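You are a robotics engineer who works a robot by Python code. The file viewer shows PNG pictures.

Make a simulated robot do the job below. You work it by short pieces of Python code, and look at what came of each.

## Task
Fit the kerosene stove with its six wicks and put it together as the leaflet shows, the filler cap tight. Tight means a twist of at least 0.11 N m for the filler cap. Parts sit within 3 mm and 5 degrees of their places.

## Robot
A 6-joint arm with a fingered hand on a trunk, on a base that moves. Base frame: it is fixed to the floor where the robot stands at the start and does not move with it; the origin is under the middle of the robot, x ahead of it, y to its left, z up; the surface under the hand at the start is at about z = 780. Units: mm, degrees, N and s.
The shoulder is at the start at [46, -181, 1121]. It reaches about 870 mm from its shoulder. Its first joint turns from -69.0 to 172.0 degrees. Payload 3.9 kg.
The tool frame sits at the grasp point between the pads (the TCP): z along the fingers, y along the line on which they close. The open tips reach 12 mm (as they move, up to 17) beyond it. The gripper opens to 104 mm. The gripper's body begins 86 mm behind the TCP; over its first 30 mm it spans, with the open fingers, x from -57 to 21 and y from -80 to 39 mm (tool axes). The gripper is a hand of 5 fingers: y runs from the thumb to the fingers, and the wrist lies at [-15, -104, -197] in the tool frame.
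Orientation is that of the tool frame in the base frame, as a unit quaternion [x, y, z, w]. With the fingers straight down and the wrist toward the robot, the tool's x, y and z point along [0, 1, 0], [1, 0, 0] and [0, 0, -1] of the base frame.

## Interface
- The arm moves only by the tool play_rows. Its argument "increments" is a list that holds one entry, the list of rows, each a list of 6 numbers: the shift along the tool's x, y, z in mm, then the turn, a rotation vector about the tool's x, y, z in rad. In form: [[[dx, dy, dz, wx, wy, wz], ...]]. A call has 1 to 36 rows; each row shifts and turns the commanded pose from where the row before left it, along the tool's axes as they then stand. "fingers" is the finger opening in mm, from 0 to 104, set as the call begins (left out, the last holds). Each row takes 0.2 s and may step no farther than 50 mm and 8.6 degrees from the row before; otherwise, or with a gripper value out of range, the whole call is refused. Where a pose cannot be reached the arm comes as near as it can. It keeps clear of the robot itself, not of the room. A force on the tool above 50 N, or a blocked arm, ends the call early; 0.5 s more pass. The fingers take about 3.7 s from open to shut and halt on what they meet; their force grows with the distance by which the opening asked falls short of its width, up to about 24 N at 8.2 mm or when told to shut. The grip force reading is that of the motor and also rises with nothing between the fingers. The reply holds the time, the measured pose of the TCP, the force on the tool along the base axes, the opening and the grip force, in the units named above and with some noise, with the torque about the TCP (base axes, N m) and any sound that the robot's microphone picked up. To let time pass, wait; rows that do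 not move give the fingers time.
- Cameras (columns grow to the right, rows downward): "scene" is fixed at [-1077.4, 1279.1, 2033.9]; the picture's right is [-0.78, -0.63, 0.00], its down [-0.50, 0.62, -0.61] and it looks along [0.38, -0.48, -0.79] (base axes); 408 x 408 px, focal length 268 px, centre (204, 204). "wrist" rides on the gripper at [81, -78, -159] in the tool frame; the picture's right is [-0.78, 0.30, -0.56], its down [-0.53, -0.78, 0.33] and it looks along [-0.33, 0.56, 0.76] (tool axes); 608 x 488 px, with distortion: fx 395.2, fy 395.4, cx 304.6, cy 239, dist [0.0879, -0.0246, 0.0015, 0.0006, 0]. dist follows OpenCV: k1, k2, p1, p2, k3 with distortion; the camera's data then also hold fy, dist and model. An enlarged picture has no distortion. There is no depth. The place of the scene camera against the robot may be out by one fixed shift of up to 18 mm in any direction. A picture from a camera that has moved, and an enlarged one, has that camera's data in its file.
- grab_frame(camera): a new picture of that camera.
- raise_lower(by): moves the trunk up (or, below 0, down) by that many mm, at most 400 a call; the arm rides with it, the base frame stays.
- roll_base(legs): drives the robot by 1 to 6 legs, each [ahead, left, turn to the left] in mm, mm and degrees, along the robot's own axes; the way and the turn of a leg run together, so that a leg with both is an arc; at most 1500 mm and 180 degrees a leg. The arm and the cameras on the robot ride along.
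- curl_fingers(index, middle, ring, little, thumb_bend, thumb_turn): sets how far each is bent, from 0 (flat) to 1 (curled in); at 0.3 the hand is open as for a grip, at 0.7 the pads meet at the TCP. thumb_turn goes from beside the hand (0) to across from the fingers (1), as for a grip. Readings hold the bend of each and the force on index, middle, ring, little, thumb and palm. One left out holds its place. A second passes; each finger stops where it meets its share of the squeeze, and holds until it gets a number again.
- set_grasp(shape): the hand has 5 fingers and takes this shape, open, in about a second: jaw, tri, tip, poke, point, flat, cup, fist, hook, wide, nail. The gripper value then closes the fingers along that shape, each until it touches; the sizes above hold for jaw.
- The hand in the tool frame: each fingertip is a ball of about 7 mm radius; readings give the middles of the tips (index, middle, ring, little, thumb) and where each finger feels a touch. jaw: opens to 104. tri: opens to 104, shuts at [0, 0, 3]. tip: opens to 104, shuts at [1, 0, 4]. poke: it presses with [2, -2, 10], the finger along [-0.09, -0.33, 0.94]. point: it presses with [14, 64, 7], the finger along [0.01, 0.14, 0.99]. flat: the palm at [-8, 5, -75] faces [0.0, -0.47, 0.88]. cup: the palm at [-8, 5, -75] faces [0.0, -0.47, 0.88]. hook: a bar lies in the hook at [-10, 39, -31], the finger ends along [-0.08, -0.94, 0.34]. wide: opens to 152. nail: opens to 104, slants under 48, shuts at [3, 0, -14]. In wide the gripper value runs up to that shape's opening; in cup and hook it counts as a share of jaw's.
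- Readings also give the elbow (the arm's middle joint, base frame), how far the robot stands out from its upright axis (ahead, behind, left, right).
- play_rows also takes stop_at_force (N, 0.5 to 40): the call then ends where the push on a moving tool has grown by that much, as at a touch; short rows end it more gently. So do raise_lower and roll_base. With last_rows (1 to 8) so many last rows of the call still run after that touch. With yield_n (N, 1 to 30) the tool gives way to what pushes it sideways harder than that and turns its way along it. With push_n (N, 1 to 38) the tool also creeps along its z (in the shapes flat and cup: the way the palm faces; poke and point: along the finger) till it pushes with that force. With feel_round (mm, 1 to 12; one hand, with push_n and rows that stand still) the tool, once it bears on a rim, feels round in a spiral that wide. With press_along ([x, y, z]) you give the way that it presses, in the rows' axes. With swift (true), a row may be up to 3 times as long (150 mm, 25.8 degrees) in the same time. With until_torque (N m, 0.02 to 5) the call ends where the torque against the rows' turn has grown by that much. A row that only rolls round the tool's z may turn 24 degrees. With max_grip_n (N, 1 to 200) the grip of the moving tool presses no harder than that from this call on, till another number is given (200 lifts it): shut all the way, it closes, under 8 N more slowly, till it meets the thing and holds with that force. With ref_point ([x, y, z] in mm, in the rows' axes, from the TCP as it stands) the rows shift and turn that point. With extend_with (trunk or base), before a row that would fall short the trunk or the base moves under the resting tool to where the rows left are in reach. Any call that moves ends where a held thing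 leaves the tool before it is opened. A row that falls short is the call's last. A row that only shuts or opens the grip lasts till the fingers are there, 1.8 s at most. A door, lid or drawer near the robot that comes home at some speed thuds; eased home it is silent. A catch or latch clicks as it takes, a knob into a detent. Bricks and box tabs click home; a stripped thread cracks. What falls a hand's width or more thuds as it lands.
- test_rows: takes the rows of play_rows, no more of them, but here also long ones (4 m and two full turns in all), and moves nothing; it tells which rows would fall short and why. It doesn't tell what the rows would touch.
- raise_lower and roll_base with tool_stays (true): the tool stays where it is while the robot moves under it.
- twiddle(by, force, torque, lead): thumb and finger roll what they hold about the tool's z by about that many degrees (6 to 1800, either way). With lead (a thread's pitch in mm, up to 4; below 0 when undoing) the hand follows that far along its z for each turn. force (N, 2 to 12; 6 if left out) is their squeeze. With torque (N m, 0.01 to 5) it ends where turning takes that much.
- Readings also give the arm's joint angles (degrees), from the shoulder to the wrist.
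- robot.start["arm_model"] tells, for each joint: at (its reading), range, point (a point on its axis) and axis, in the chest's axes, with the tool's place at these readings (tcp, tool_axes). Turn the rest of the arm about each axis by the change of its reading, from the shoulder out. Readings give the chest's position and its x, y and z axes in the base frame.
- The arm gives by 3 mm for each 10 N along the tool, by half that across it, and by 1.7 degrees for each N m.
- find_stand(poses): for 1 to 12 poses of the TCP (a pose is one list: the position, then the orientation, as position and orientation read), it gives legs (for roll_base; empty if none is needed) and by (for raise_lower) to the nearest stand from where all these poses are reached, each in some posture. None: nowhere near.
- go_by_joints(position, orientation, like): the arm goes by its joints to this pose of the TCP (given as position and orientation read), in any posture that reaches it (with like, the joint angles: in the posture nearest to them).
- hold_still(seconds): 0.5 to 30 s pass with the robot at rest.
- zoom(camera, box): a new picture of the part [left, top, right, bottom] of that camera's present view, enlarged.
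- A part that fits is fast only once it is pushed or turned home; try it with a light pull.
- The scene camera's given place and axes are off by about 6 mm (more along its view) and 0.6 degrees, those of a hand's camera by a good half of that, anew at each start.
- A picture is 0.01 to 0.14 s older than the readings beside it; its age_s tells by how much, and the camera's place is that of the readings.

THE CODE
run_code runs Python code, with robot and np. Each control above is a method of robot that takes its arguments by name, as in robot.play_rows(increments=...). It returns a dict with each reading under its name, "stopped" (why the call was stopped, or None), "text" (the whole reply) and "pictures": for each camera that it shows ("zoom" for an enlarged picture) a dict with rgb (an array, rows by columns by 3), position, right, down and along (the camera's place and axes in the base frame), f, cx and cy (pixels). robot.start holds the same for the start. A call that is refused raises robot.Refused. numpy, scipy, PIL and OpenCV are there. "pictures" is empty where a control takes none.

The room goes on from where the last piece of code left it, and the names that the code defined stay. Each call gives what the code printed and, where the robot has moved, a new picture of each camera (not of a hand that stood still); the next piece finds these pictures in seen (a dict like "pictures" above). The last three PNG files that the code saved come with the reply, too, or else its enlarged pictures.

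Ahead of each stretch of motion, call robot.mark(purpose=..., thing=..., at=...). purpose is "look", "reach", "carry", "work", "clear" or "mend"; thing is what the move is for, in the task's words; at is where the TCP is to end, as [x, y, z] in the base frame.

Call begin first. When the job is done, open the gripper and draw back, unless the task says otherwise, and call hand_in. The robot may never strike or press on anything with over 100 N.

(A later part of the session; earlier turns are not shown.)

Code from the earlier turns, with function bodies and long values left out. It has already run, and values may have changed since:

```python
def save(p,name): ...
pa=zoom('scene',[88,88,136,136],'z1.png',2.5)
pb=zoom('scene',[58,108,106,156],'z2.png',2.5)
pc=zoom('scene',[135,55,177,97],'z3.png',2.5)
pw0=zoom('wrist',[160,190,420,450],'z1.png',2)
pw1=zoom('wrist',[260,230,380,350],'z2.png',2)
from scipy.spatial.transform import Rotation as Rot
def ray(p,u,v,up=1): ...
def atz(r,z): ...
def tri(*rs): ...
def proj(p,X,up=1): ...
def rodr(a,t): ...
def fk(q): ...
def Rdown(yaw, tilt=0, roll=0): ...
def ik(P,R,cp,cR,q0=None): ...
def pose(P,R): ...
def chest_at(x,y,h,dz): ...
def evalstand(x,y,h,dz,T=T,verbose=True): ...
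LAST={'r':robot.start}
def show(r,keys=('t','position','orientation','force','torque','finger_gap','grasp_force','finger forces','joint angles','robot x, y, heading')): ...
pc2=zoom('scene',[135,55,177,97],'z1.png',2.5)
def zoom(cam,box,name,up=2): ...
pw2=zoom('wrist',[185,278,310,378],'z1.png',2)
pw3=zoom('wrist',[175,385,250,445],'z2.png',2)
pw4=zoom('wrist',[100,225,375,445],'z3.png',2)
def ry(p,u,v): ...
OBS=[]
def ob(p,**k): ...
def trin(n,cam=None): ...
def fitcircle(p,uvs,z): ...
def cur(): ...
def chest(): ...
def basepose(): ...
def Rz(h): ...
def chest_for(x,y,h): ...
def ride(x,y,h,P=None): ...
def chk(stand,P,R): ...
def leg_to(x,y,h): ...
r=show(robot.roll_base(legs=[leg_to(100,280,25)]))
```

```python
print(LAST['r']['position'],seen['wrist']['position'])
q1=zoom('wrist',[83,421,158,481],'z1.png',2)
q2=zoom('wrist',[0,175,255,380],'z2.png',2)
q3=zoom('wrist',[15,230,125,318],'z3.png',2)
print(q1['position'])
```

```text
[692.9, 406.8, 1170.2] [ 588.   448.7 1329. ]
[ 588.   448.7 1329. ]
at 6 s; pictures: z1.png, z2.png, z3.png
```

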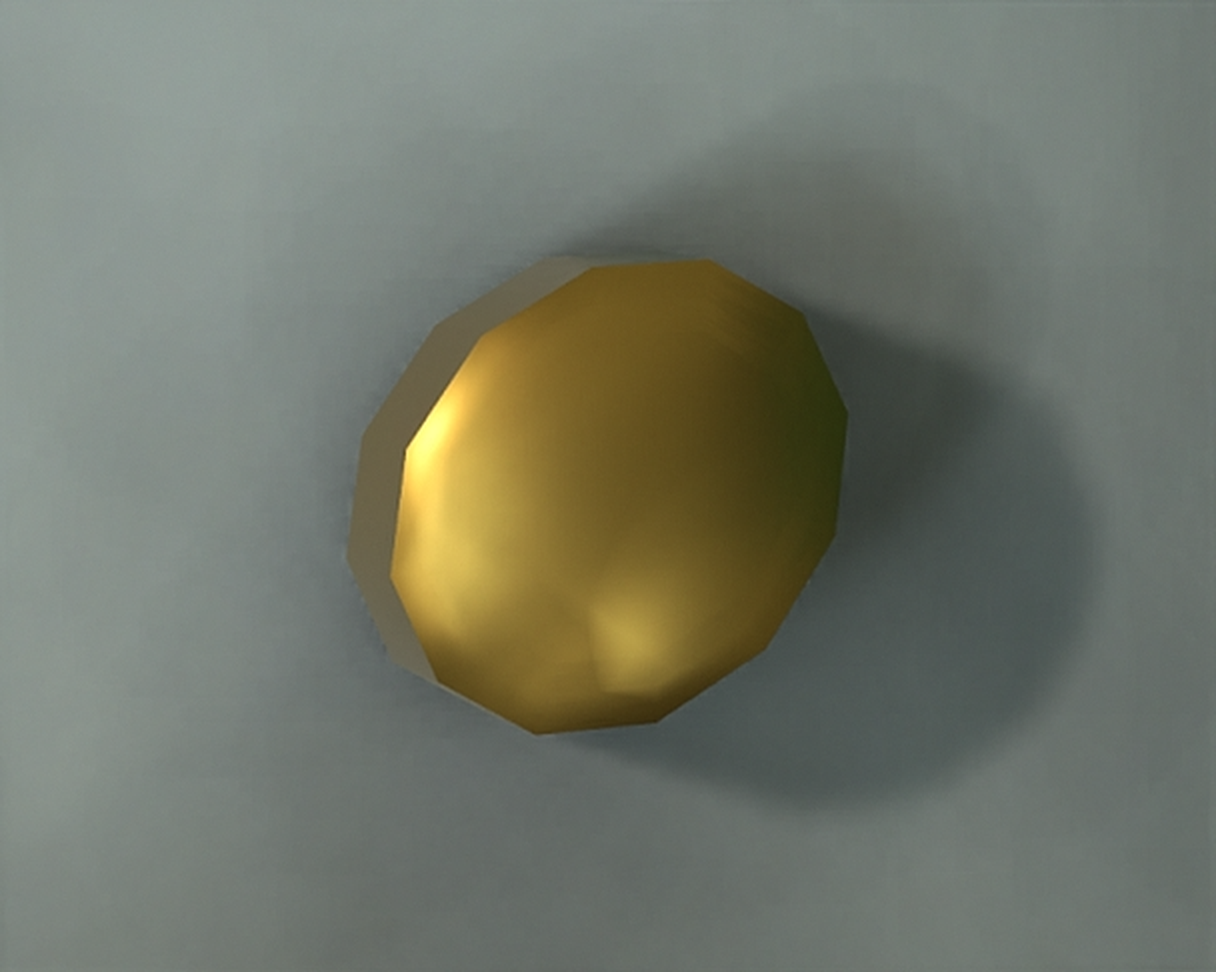

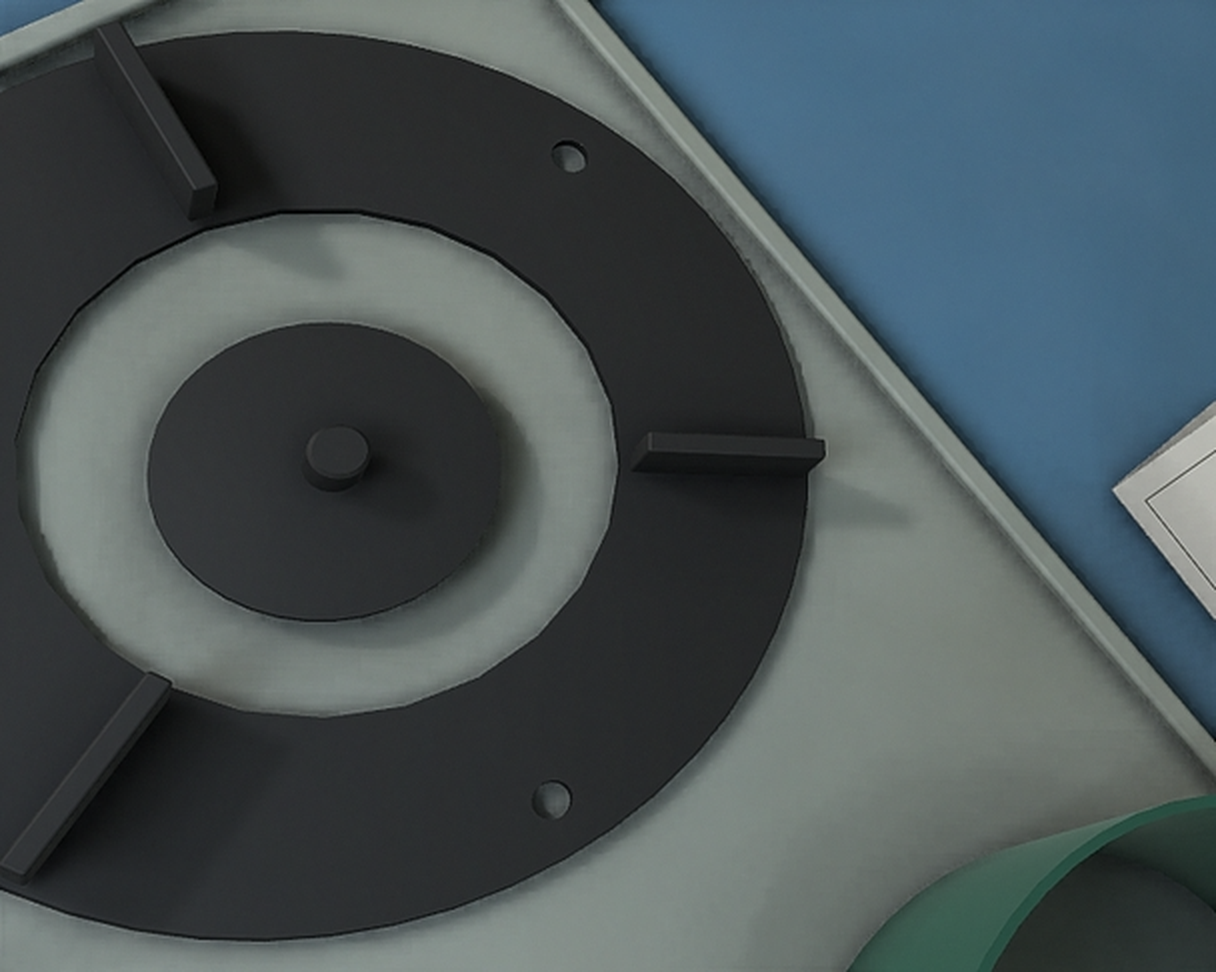

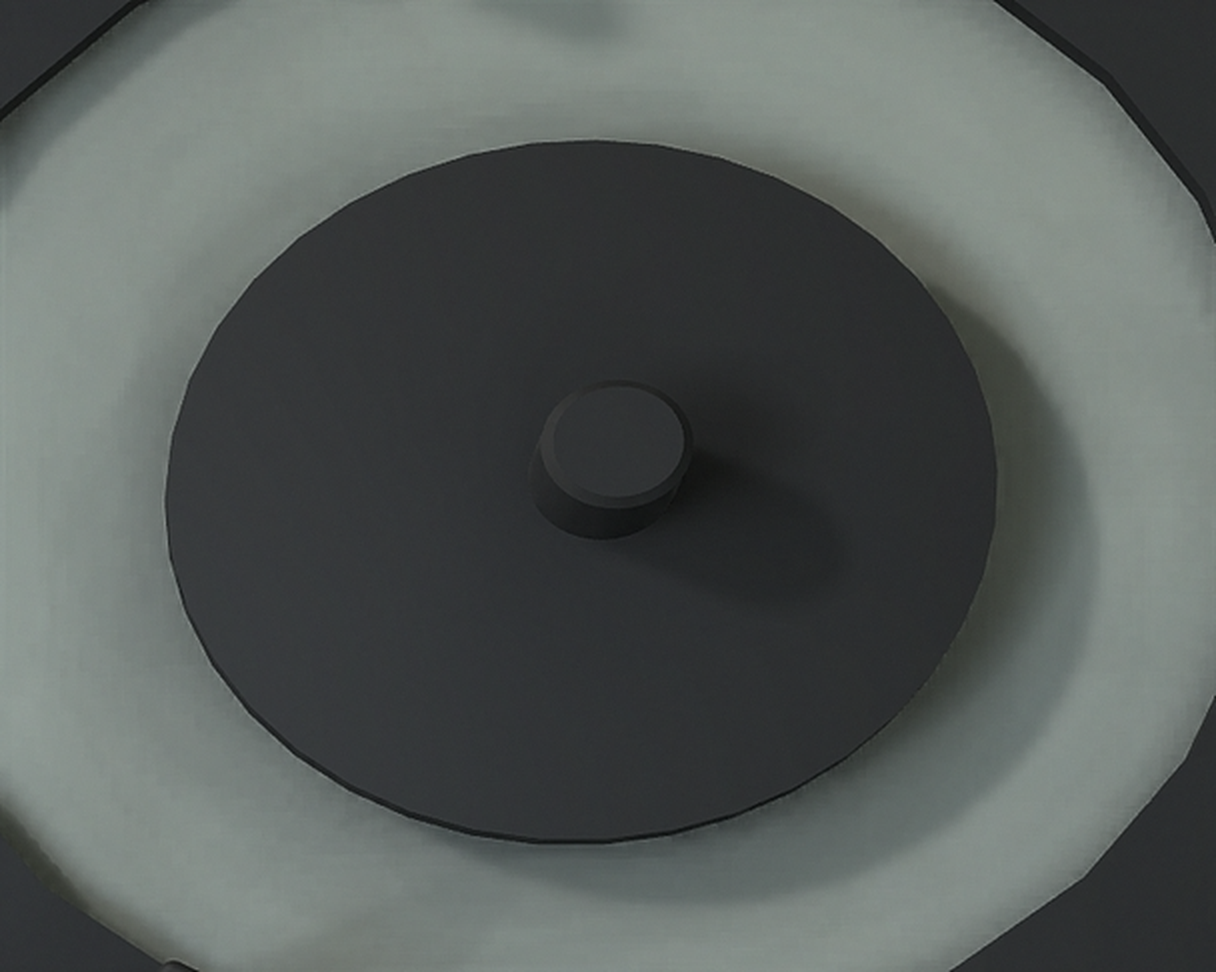

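```python
capv=[(591,267),(709,260),(804,314),(848,413),(835,535),(767,649),(657,722),(537,734),(437,681),(391,576),(406,450),(482,335)]
ob(q1,cap=tuple(np.mean(capv,0)));ob(pa,cap=(397,603),h2=(84,696))
ob(q3,knob=(619,442));ob(pb,knob=(457,350),h1=(196,353),h2=(721,270),h3=(458,581))
ob(q2,h1=(569,156),h2=(551,799))
for n in ['cap','knob','h1','h2']: print(n,trin(n))
V=np.array([atz(ry(q1,*uv),800) for uv in capv]);c=V.mean(0);print(c,np.linalg.norm(V-c,axis=1),np.degrees(np.arctan2(V[:,1]-c[1],V[:,0]-c[0])))
print('ring out',fitcircle(q2,[(270,31),(600,117),(760,275),(808,490),(700,738),(500,888),(260,940),(0,890)],785),'in',fitcircle(q2,[(320,209),(550,296),(618,480),(480,679),(325,717),(15,450)],785),'lid',fitcircle(q3,[(595,140),(997,480),(570,841),(166,500)],791),'knob',fitcircle(q3,[(619,380),(693,440),(615,508),(540,448)],804))
print('green',atz(ry(q2,1216,794),888),atz(ry(q2,1100,822),888),atz(ry(q2,980,970),888))
from scipy.spatial.transform import Slerp
def rows_for(wps,v=220,w=35,blend=25,P0=None,R0=None,nmin=2,ease=True):
    if P0 is None:P0,R0=cur()
    Ps=[np.array(P0,float)];Rs=[R0]
    for wp in wps:
        Ps.append(np.array(wp[0],float));Rs.append(Rs[-1] if wp[1] is None else wp[1])
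    d=[max(np.linalg.norm(Ps[i+1]-Ps[i])/v,np.degrees(Rot.from_matrix(Rs[i].T@Rs[i+1]).magnitude())/w,1e-4) for i in range(len(wps))]
    s=np.r_[0,np.cumsum(d)];Tt=s[-1]
    n=max(nmin,int(np.ceil(Tt/0.2+(1.6 if ease else 0))))
    wt=np.ones(n)
    if ease and n>=3:
        wt[0]=wt[-1]=0.4
        if n>=5: wt[1]=wt[-2]=0.8
    u=np.r_[0,np.cumsum(wt)]/wt.sum()*Tt;u[-1]=Tt
    Ps=np.array(Ps);sl=Slerp(s,Rot.from_matrix(Rs))
    def at(x):return np.array([np.interp(x,s,Ps[:,k]) for k in range(3)])
    rows=[];Pp,Rp=Ps[0],Rs[0]
    for x in u[1:]:
        b=min(blend/v,x,Tt-x)
        P=np.mean([at(y) for y in np.linspace(x-b,x+b,9)],0);R=sl(min(x,Tt)).as_matrix()
        rows.append([float(a) for a in np.r_[Rp.T@(P-Pp),Rot.from_matrix(Rp.T@R).as_rotvec()]]);Pp,Rp=P,R
    return rows
def move(wps,v=220,w=35,blend=25,pad=0,pre=0,test=False,nmin=2,ease=True,**k):
    rows=[[0.]*6]*pre+rows_for(wps,v,w,blend,nmin=nmin,ease=ease)+[[0.]*6]*pad
    if test:
        t=robot.test_rows(increments=[rows]);print(len(rows),t['text']);return t
    return show(robot.play_rows(increments=[rows],**k))
def still(n=2,**k): return show(robot.play_rows(increments=[[[0.]*6]*n],**k))
t=move([([643,345,925],Rdown(-10)),([643,345,797],None)],test=True);print({k:v for k,v in t.items() if k!='pictures'})
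```

```text
cap (array([645.1, 345.6, 799.7]), [1.5456903383825626, 1.545690338382558])
knob (array([711.3, 543.8, 807.9]), [1.4271216010632375, 1.427121601063181])
h1 (array([812. , 590.8, 787.6]), [1.1477787786866205, 1.1477787786867504])
h2 (array([706. , 442.7, 787.2]), [0.8708763222539686, 0.7935987027390093, 1.6247964754192876])
[645.9 347.1 800. ] [14.5 14.4 14.5 14.4 14.4 14.5 14.5 14.4 14.5 14.5 14.5 14.5] [  63.8   33.5    3.   -26.3  -56.3  -86.3 -116.3 -146.3 -176.7  153.6  123.8   93.3]
ring out (array([718. , 549.6]), np.float64(120.76), 1.01) in (array([717.6, 548.5]), np.float64(68.16), 0.33) lid (array([712.3, 545.3]), np.float64(39.24), 0.06) knob (array([712.8, 545.7]), np.float64(7.09), 0.02)
green [807.8 346.9 888. ] [778.5 361.9 888. ] [734.1 355.4 888. ]
11 would fall short: row 3, 4, 5, 6, 7, 8, 9, 10, 11 (row 3: the arm would meet the robot's body; short by 26.0 mm and 4.0 degrees; another posture of the arm reaches the last pose; with extend_with the robot looks for a place from which the rows are in reach)
fingertips at the last pose, as now bent (base frame): [[699.0, 335.0, 797.0], [636.0, 337.0, 846.0], [630.0, 322.0, 854.0], [627.0, 310.0, 861.0], [583.0, 356.0, 797.0]]
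{'stopped': None, 'text': "would fall short: row 3, 4, 5, 6, 7, 8, 9, 10, 11 (row 3: the arm would meet the robot's body; short by 26.0 mm and 4.0 degrees; another posture of the arm reaches the last pose; with extend_with the robot looks for a place from which the rows are in reach)\nfingertips at the last pose, as now bent (base frame): [[699.0, 335.0, 797.0], [636.0, 337.0, 846.0], [630.0, 322.0, 854.0], [627.0, 310.0, 861.0], [583.0, 356.0, 797.0]]", 'would fall short': "row 3, 4, 5, 6, 7, 8, 9, 10, 11 (row 3: the arm would meet the robot's body; short by 26.0 mm and 4.0 degrees; another posture of the arm reaches the last pose; with extend_with the robot looks for a place from which the rows are in reach)", 'fingertips at the last pose, as now bent (base frame)': [[699.0, 335.0, 797.0], [636.0, 337.0, 846.0], [630.0, 322.0, 854.0], [627.0, 310.0, 861.0], [583.0, 356.0, 797.0]]}
at 6 s; pictures: scene, wrist
```

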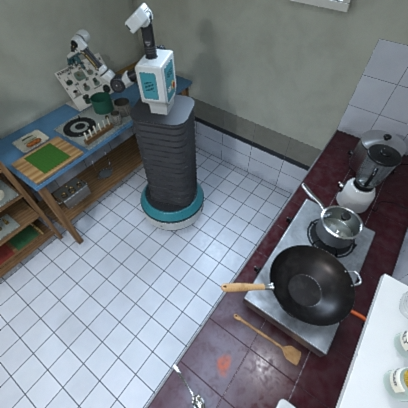

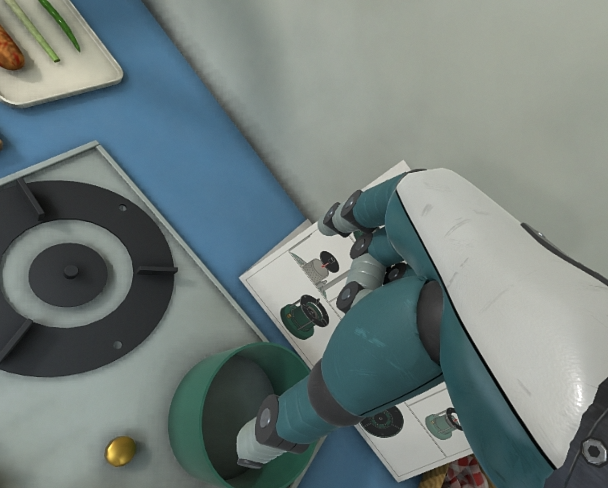

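```python
def test_from(stand,wps):
    b=basepose();D=Rz(b[2]-stand[2])
    w2=[(D@(np.array(P,float)-[stand[0],stand[1],0])+[b[0],b[1],0],None if R is None else D@R) for P,R in wps]
    Pp,Rp=cur();rows=[]
    for P,R in w2:
        R=Rp if R is None else R
        rows.append([float(a) for a in np.r_[Rp.T@(P-Pp),Rot.from_matrix(Rp.T@R).as_rotvec()]]);Pp,Rp=P,R
    t=robot.test_rows(increments=[rows]);print(stand,t['text'].split('\n')[0][:170])
for s in [(95,275,35),(95,275,42),(80,330,32),(80,380,28),(60,400,25),(80,450,20),(70,520,5)]:
    test_from(s,[([645,345,925],Rdown(-11.3)),([645,345,797],None),([645,345,980],None)])
    chk(s,[645,345,925],Rdown(-11.3))
print('stove')
for s in [(80,0,0),(50,0,0),(50,20,0),(50,0,6),(80,0,8)]:
    test_from(s,[([560,-238,980],Rdown(0)),([587,-238,840],None),([650,-211,1080],None),([650,-211,870],None),([731,-250,870],None),([731,-250,1080],None)])
```

```text
(95, 275, 35) would fall short: row 1, 2, 3 (row 1: the arm would meet the robot's body; short by 137.0 mm and 21.0 degrees; another posture of the arm reaches the last pose; with exte
(95, 275, 35) [645 345 925] q [ 17.5  -8.3 100.2 -33.9 -88.8  38.8] err 0.0 elbow [284.4 244.4 988. ]
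(95, 275, 42) every row is in reach
(95, 275, 42) [645 345 925] q [ 13.2   1.2 106.2 -27.8 -94.1  45. ] err 0.0 elbow [306.5 212.3 976.3]
(80, 330, 32) every row is in reach
(80, 330, 32) [645 345 925] q [ 16.3  -2.3 102.6 -26.6 -89.4  36.6] err 0.0 elbow [281.4 257.7 982.5]
(80, 380, 28) every row is in reach
(80, 380, 28) [645 345 925] q [ 14.9   0.6 105.  -21.8 -89.2  33.6] err 0.0 elbow [276.8 275.3 979.4]
(60, 400, 25) every row is in reach
(60, 400, 25) [645 345 925] q [ 18.2   1.5 100.4 -19.4 -87.1  31.8] err 0.0 elbow [269.6 288.  986.5]
(80, 450, 20) every row is in reach
(80, 450, 20) [645 345 925] q [ 15.7   2.1 104.5 -16.2 -87.2  27.3] err 0.0 elbow [267.3 312.5 981.2]
(70, 520, 5) every row is in reach
(70, 520, 5) [645 345 925] q [ 24.4  -5.5  93.  -15.2 -80.9  14.4] err 0.0 elbow [ 256.5  385.9 1003.3]
stove
(80, 0, 0) every row is in reach
(50, 0, 0) every row is in reach
(50, 20, 0) every row is in reach
(50, 0, 6) every row is in reach
(80, 0, 8) every row is in reach
at 6 s; pictures: scene, wrist
```

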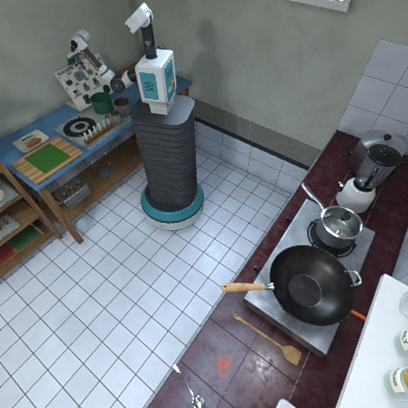

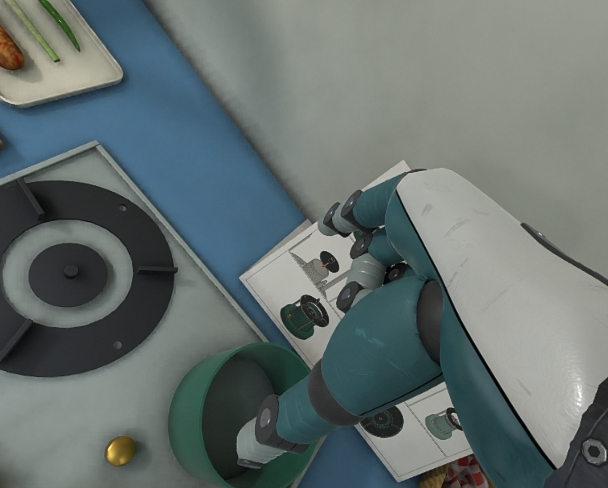

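```python
s=(55,365,28)
test_from(s,[([693,407,1170],Rdown(25)),([645,345,925],Rdown(-11.3)),([645,345,797],None),([645,345,980],None)])
r=show(robot.roll_base(legs=[leg_to(*s)],tool_stays=True))
wps=[([644,346,940],Rdown(-11.3)),([644,346,865],None)]
t=move(wps,test=True)
if 'every row' in t['text']:
    r=move(wps,v=190,fingers=46,pad=2)
    print(r['fingertips'],r['elbow'])
    q4=zoom('wrist',[175,260,325,380],'z1.png',2)
    q5=zoom('scene',[80,75,140,135],'z2.png',2.5)
```

```text
(55, 365, 28) every row is in reach
stopped: None | t=9.0 position=[695.4, 405.2, 1170.0] orientation=[0.535, 0.845, -0.001, -0.002] force=[0.5, -0.2, 0.2] torque=[0.03, 0.0, 0.02] finger_gap=103.9 grasp_force=0.0 finger forces=[0.1, 0.1, 0.0, 0.0, 0.1, 0.1] joint angles=[54.5, 4.5, 0.0, 95.8, 2.9, -112.8, 1.8] robot x, y, heading=[58.1, 364.6, 27.7]
9 every row is in reach
fingertips at the last pose, as now bent (base frame): [[699.0, 335.0, 865.0], [636.0, 338.0, 914.0], [630.0, 323.0, 922.0], [627.0, 311.0, 929.0], [583.0, 358.0, 865.0]]
stopped: None | t=12.3 position=[641.2, 345.2, 868.8] orientation=[0.774, 0.633, 0.0, 0.001] force=[0.8, 0.0, 0.5] torque=[0.02, -0.02, -0.01] finger_gap=46.1 grasp_force=0.0 finger forces=[0.1, 0.1, 0.0, 0.0, 0.0, 0.0] joint angles=[15.5, -0.9, 0.0, 93.0, -24.1, -78.6, 37.8] robot x, y, heading=[58.1, 364.6, 27.7]
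   extra: {'mean force': [0.17, 0.0, 0.13], "joints allow a turn about the tool's z of": [90.0, -170.0]}
[[-0.1, 30.6, 3.7], [-9.6, -4.3, -46.0], [-24.5, -7.2, -55.5], [-37.2, -7.1, -62.5], [-0.2, -31.2, 3.3]] [249.8, 266.8, 983.5]
at 12 s; pictures: scene, wrist, z1.png, z2.png
```

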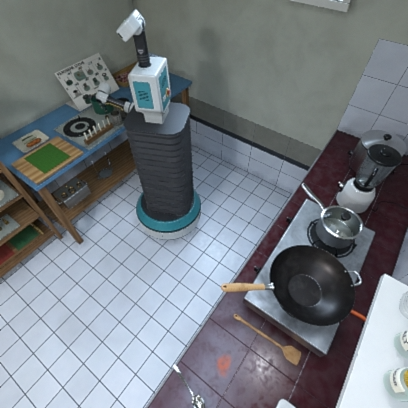

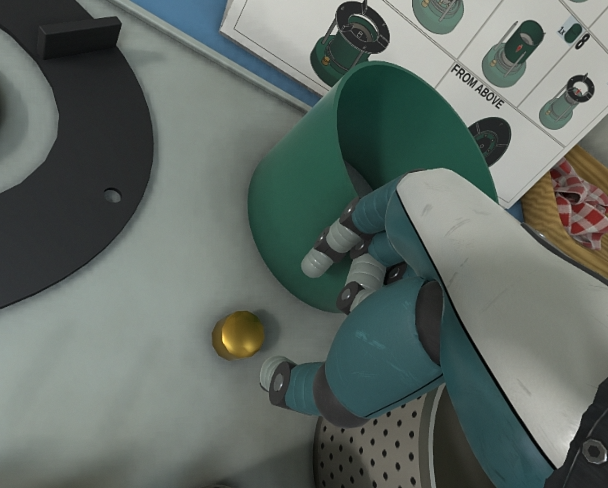

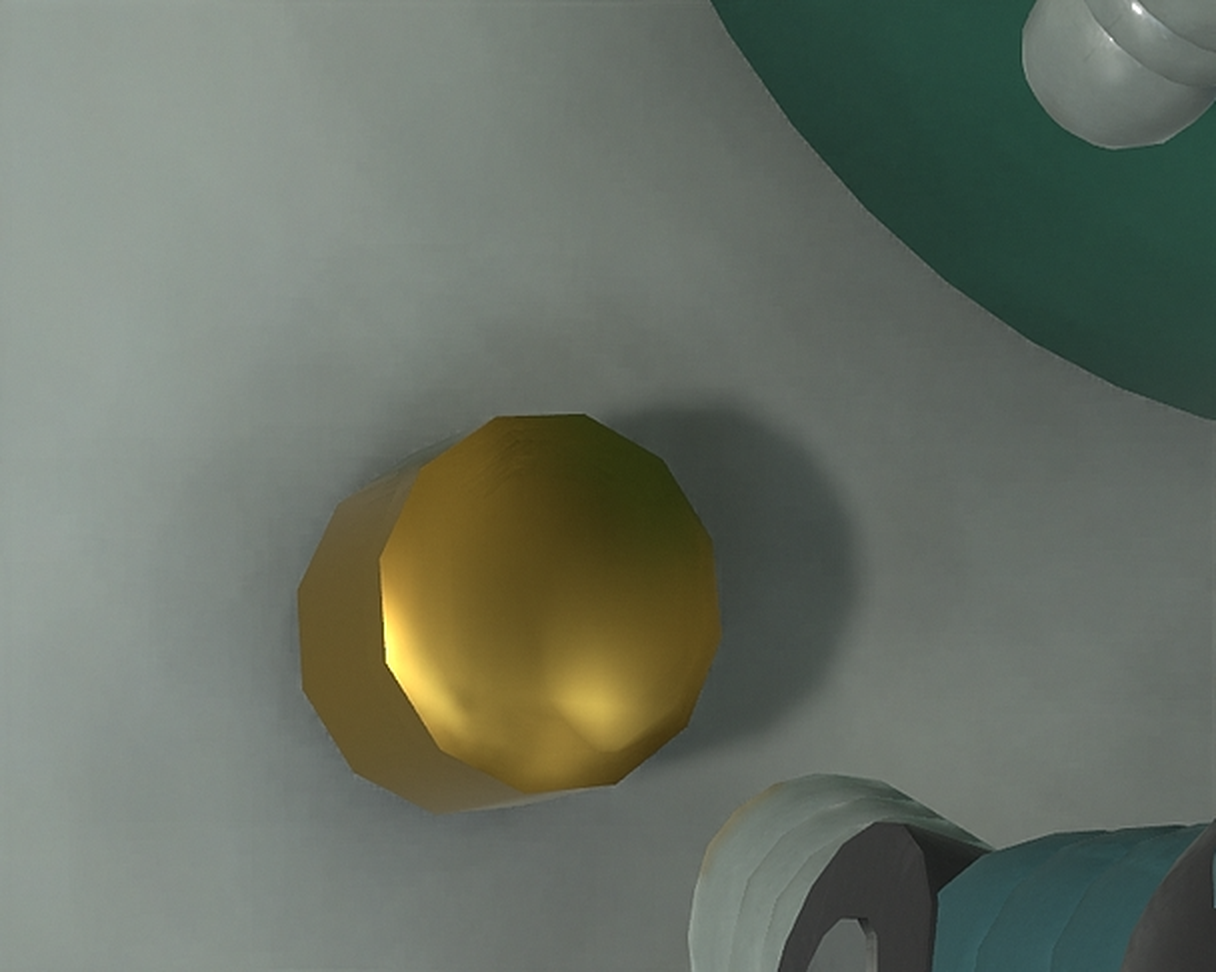

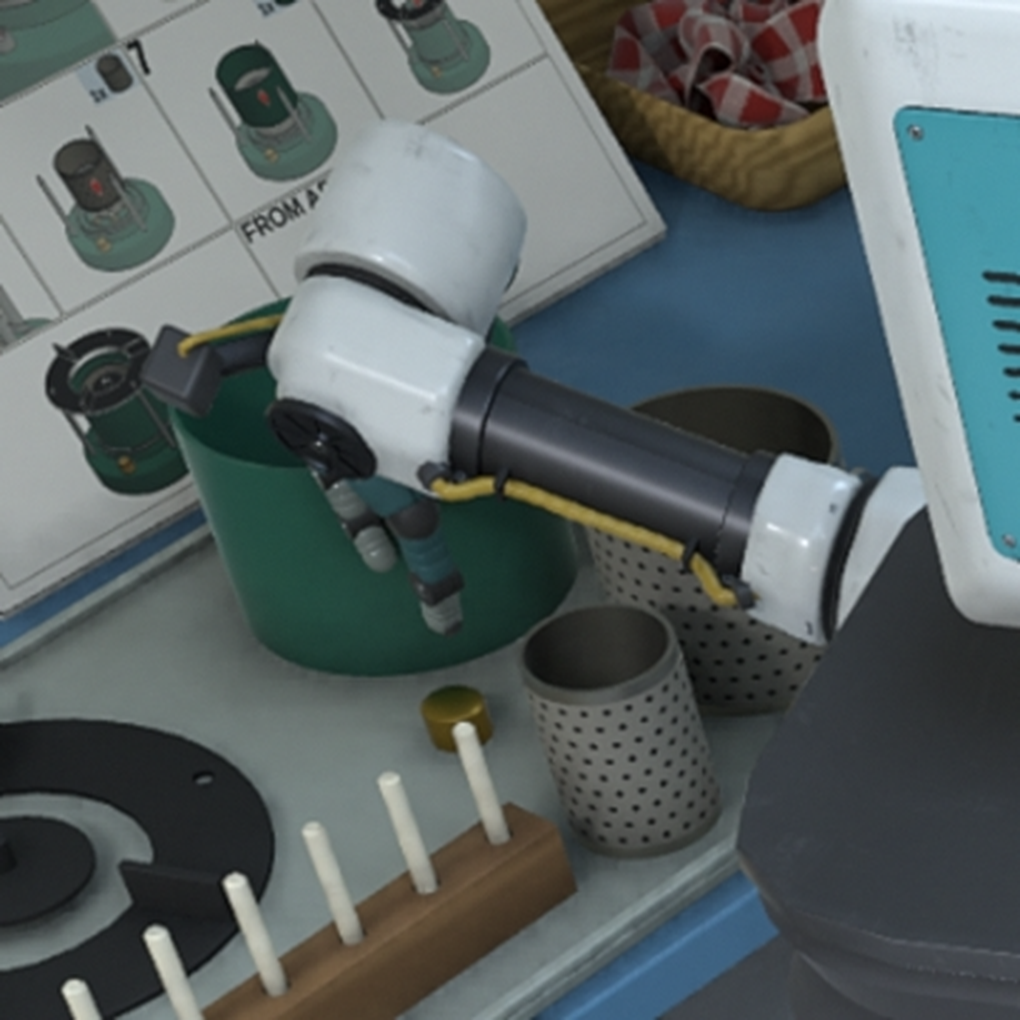

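```python
capv4=[(497,417),(584,414),(665,459),(714,541),(721,640),(686,728),(615,785),(524,792),(441,750),(387,662),(380,559),(422,468)]
ob(q4,cap=tuple(np.mean(capv4,0)))
print(trin('cap'),trin('cap','wrist'))
for z in (796,800,804):print(z,fitcircle(q4,capv4,z),fitcircle(q1,capv,z))
for z in (780,783,786):print(z,fitcircle(q4,[(340,503),(298,590),(302,688),(355,773),(436,813)],z))
q6=zoom('wrist',[200,235,400,395],'z1.png',2)
q7=zoom('wrist',[75,165,150,225],'z2.png',2)
q8=zoom('wrist',[200,55,525,315],'z3.png',2)
P,R=cur();ft=np.array(LAST['r']['fingertips'])
print(proj(q6,P+ft@R.T,2), proj(q5,P+ft@R.T,2.5))
```

```text
(array([643.9, 344.9, 800.9]), [2.8787801999203926, 0.4822314597992828, 2.568742201419592]) (array([642.7, 347.4, 808.7]), [2.500101206754442, 2.500101206754598])
796 (array([644.3, 340.2]), np.float64(14.77), 0.06) (array([646.3, 346.3]), np.float64(14.58), 0.04)
800 (array([643.2, 342. ]), np.float64(14.52), 0.06) (array([645.8, 347.1]), np.float64(14.47), 0.04)
804 (array([642.1, 343.7]), np.float64(14.26), 0.06) (array([645.4, 347.8]), np.float64(14.36), 0.04)
780 (array([644.2, 340.5]), np.float64(14.55), 0.02)
783 (array([643.4, 341.8]), np.float64(14.37), 0.02)
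786 (array([642.6, 343. ]), np.float64(14.19), 0.02)
[[ 695.4  184.6]
 [1098.   481.8]
 [1361.5  605. ]
 [1584.6  678.9]
 [ 460.7  871.8]] [[383.  549.7]
 [405.7 475.1]
 [433.6 445.9]
 [455.4 420.7]
 [447.6 610.7]]
at 12 s; pictures: z1.png, z2.png, z3.png
```

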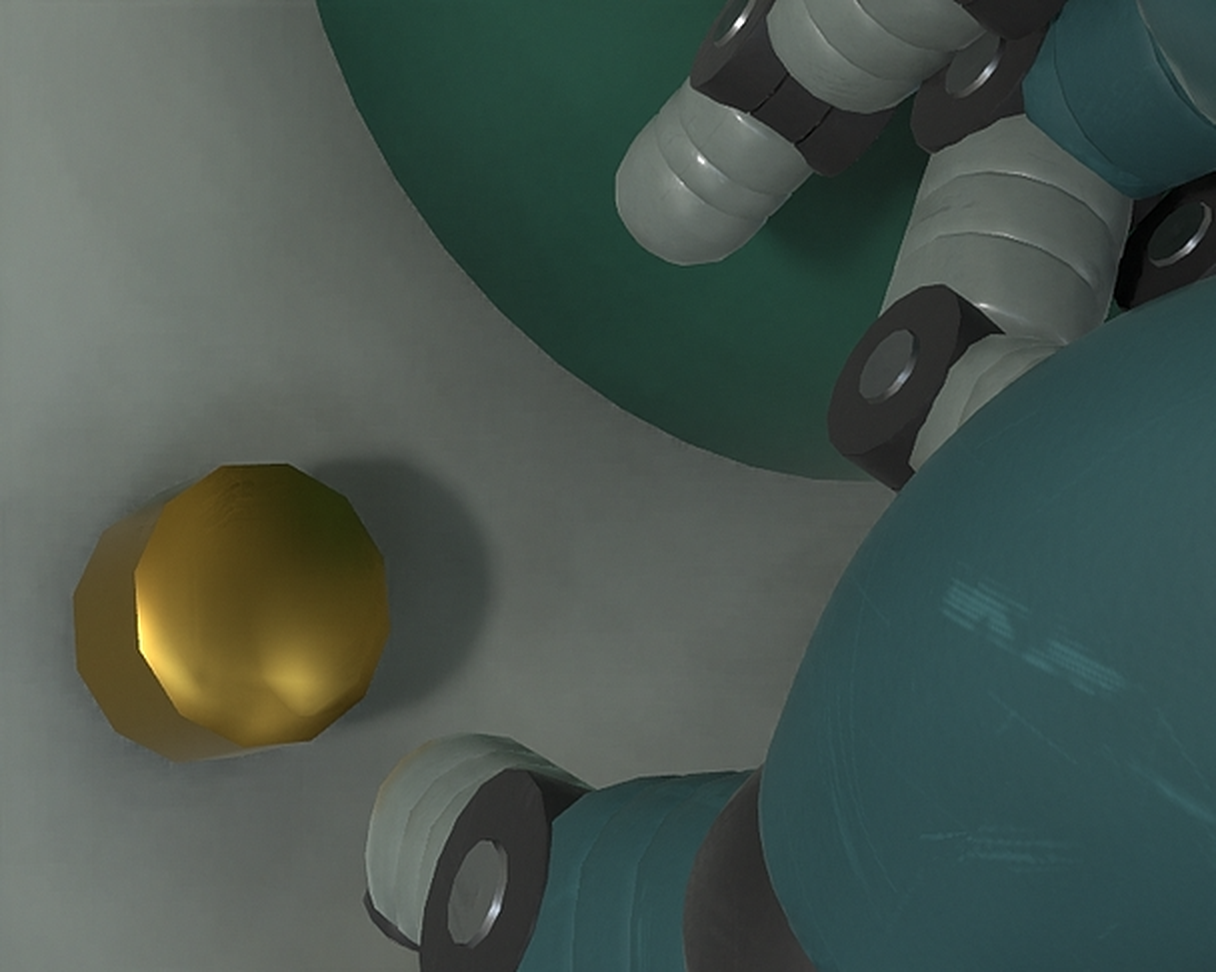

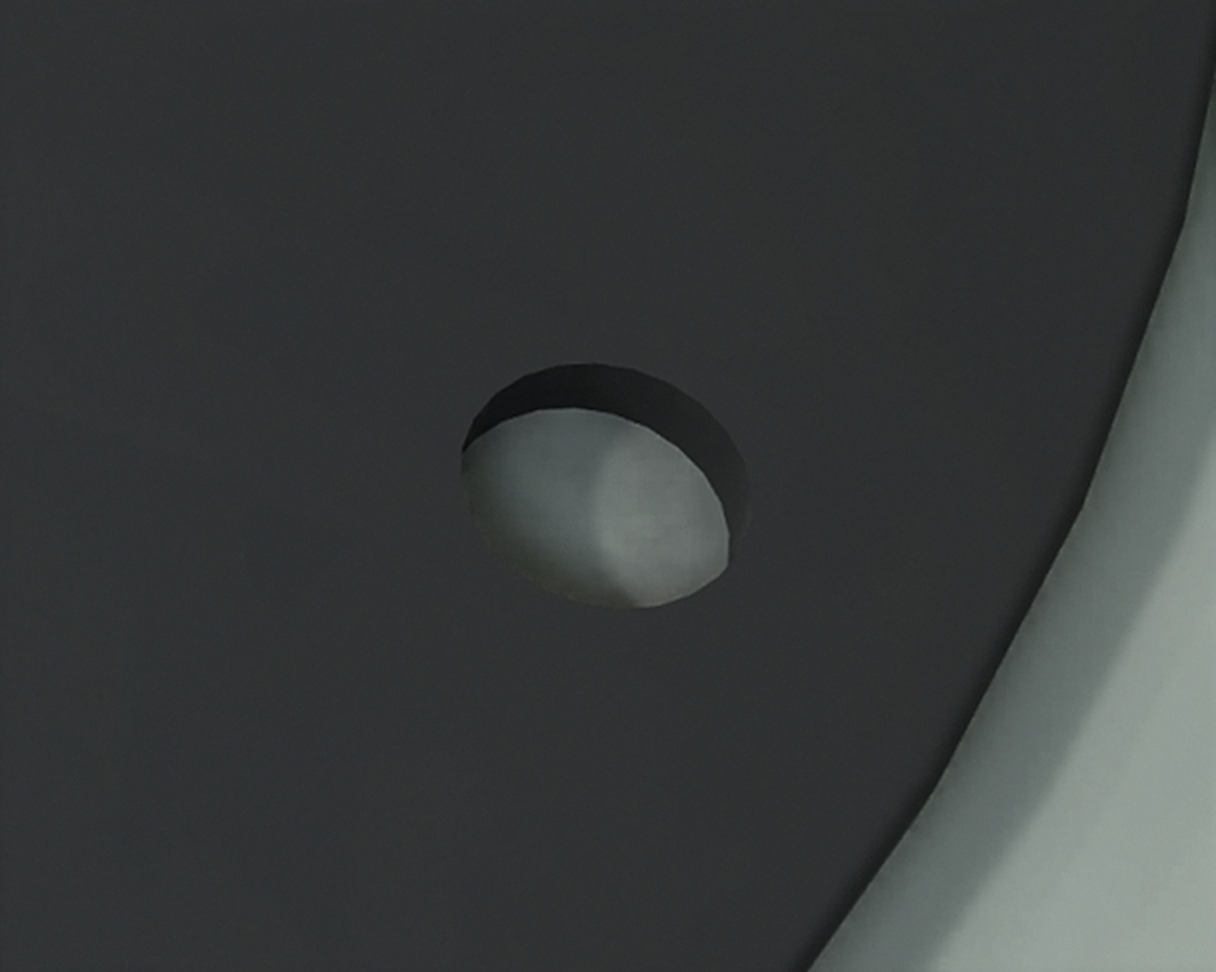

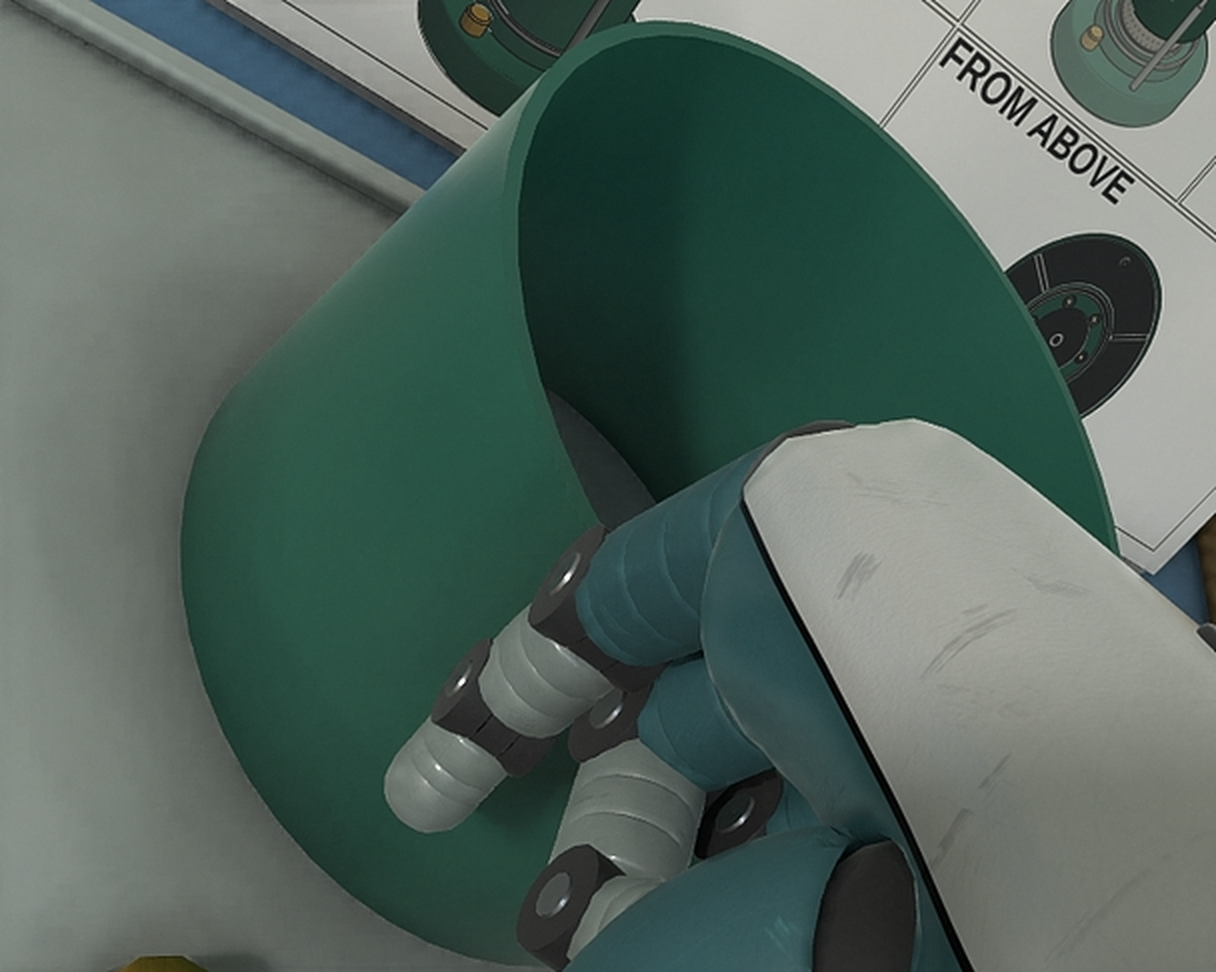

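```python
ob(q7,h2=(606,485))
print(trin('h2'),atz(ry(q7,606,485),786),atz(ry(q2,551,799),786),fitcircle(q7,[(590,363),(750,505),(635,608),(460,465)],786))
grim=[(655,20),(770,48),(880,125),(1000,270),(1080,415),(1117,530),(570,52),(520,125),(504,220),(510,320)]
for z in (883,888,893):print(z,fitcircle(q8,grim,z))
gb=[(207,427),(181,550),(200,680),(270,815),(370,910),(470,957)]
for z in (780,783,786):print(z,fitcircle(q8,gb,z))
```

```text
(array([706.2, 441.5, 786.4]), [0.13609516038815317, 0.43262953473824345, 2.6946793418753305, 3.0012120411672116]) [705.2 438.7 786. ] [707.  444.1 786. ] (array([705.2, 438.7]), np.float64(4.99), 0.01)
883 (array([767.6, 270.9]), np.float64(81.7), 0.47)
888 (array([761.1, 276.9]), np.float64(78.86), 0.46)
893 (array([754.6, 282.8]), np.float64(76.02), 0.44)
780 (array([761.7, 276.9]), np.float64(78.3), 0.22)
783 (array([759.5, 278.9]), np.float64(77.35), 0.22)
786 (array([757.3, 280.9]), np.float64(76.4), 0.22)
at 12 s; pictures: none, as the robot has not moved
```

```python
robot.mark(purpose='reach',thing='filler cap',at=[643,342,797.5])
r=move([([643.0,342.2,845],Rdown(-11.3)),([643.0,342.2,797.5],None)],v=60,fingers=38,stop_at_force=4)
print(r['fingertips'])
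q9=zoom('wrist',[215,240,390,380],'z1.png',2)
q10=zoom('scene',[92,95,132,135],'z2.png',2.5)
```

```text
stopped: stopped in row 8: the force on the tool changed by as much as was asked; the commanded pose now lies on the row's line, as far along as the tool got | t=16.0 position=[644.1, 342.2, 800.0] orientation=[0.774, 0.634, -0.001, 0.002] force=[-0.3, 0.3, 0.0] torque=[-0.01, -0.03, 0.02] finger_gap=37.9 grasp_force=0.1 finger forces=[0.3, 0.0, 0.1, 0.0, 0.1, 0.1] joint angles=[13.2, -0.1, 0.0, 82.5, -25.0, -66.8, 43.4] robot x, y, heading=[58.1, 364.6, 27.7]
   extra: {"joints allow a turn about the tool's z of": [100.0, -140.0], 'stopped in row 8': "the force on the tool changed by as much as was asked; the commanded pose now lies on the row's line, as far along as the tool got"}
[[0.3, 27.0, 3.9], [-9.5, -2.9, -46.8], [-24.5, -7.2, -55.5], [-37.2, -7.1, -62.5], [1.0, -26.1, 3.6]]
at 16 s; pictures: scene, wrist, z1.png, z2.png
```

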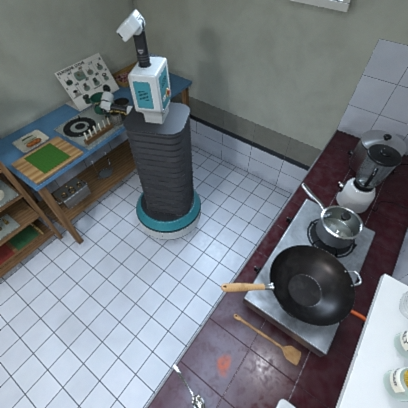

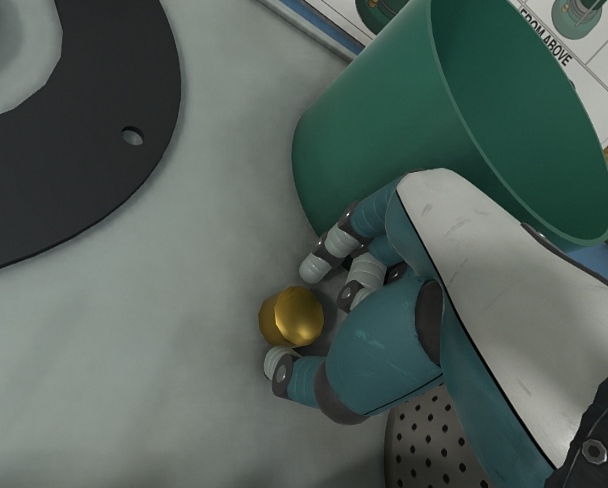

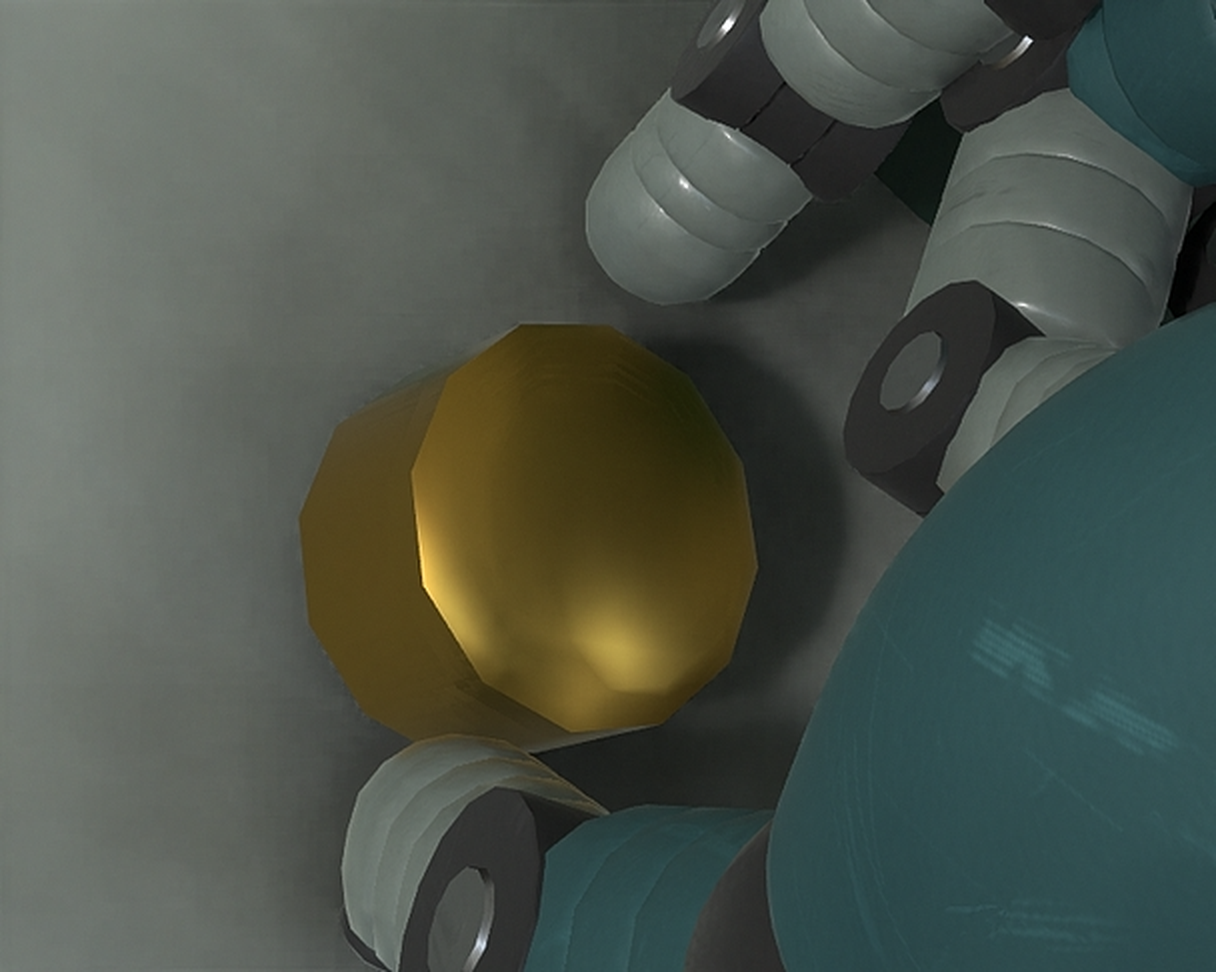

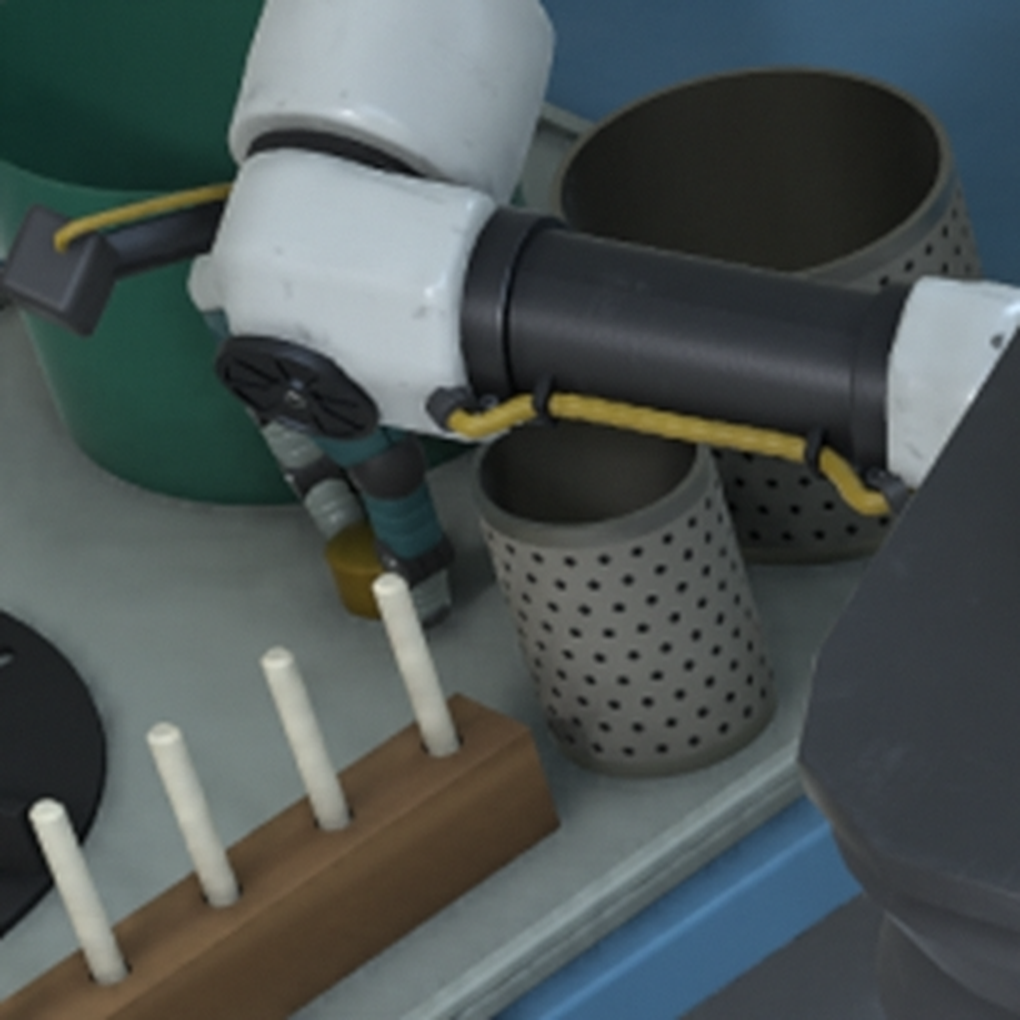

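```python
capv9=[(520,324),(610,325),(692,376),(744,464),(758,569),(729,663),(660,725),(569,731),(482,682),(423,585),(412,473),(448,373)]
ob(q9,cap=tuple(np.mean(capv9,0)))
for z in (796,800,804,808):print(z,fitcircle(q4,capv4,z),fitcircle(q9,capv9,z))
for z in (780,783,786,789):print(z,fitcircle(q4,[(340,503),(298,590),(302,688),(355,773),(436,813)],z),fitcircle(q9,[(335,425),(299,518),(309,624),(366,715)],z))
q11=zoom('wrist',[95,105,170,165],'z1.png',2)
q12=zoom('wrist',[283,0,608,260],'z2.png',2)
print(LAST['r']['text'])
```

```text
796 (array([644.3, 340.2]), np.float64(14.77), 0.06) (array([645.6, 340.8]), np.float64(14.86), 0.07)
800 (array([643.2, 342. ]), np.float64(14.52), 0.06) (array([644.1, 343.2]), np.float64(14.49), 0.07)
804 (array([642.1, 343.7]), np.float64(14.26), 0.06) (array([642.6, 345.6]), np.float64(14.12), 0.07)
808 (array([641.1, 345.5]), np.float64(14.01), 0.06) (array([641.1, 348. ]), np.float64(13.75), 0.07)
780 (array([644.2, 340.5]), np.float64(14.55), 0.02) (array([645.6, 340.7]), np.float64(15.02), 0.03)
783 (array([643.4, 341.8]), np.float64(14.37), 0.02) (array([644.6, 342.4]), np.float64(14.77), 0.03)
786 (array([642.6, 343. ]), np.float64(14.19), 0.02) (array([643.6, 344. ]), np.float64(14.52), 0.03)
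789 (array([641.9, 344.2]), np.float64(14.02), 0.02) (array([642.5, 345.7]), np.float64(14.26), 0.02)
t: 16.0
position: [644.1, 342.2, 800.0]
orientation: [0.774, 0.634, -0.001, 0.002]
force: [-0.3, 0.3, 0.0]
torque: [-0.01, -0.03, 0.02]
finger_gap: 37.9
grasp_force: 0.1
shape: tip
bend: [0.54, 0.93, 0.95, 0.96, 0.54, 1.0]
finger forces: [0.3, 0.0, 0.1, 0.0, 0.1, 0.1]
fingertips: [[0.3, 27.0, 3.9], [-9.5, -2.9, -46.8], [-24.5, -7.2, -55.5], [-37.2, -7.1, -62.5], [1.0, -26.1, 3.6]]
joint angles: [13.2, -0.1, 0.0, 82.5, -25.0, -66.8, 43.4]
elbow: [244.5, 259.4, 976.6]
joints allow a turn about the tool's z of: [100.0, -140.0]
trunk travel left (down, up): [-395.0, 62.0]
robot x, y, heading: [58.1, 364.6, 27.7]
stands out: [553.0, 289.0, 284.0, 356.0]
chest position: [37.5, 350.0, 1292.1]
chest axes: [[0.8834, 0.4684, -0.0121], [-0.4684, 0.8835, 0.0021], [0.0116, 0.0038, 0.9999]]
stopped in row 8: the force on the tool changed by as much as was asked; the commanded pose now lies on the row's line, as far along as the tool got
at 16 s; pictures: z1.png, z2.png
```

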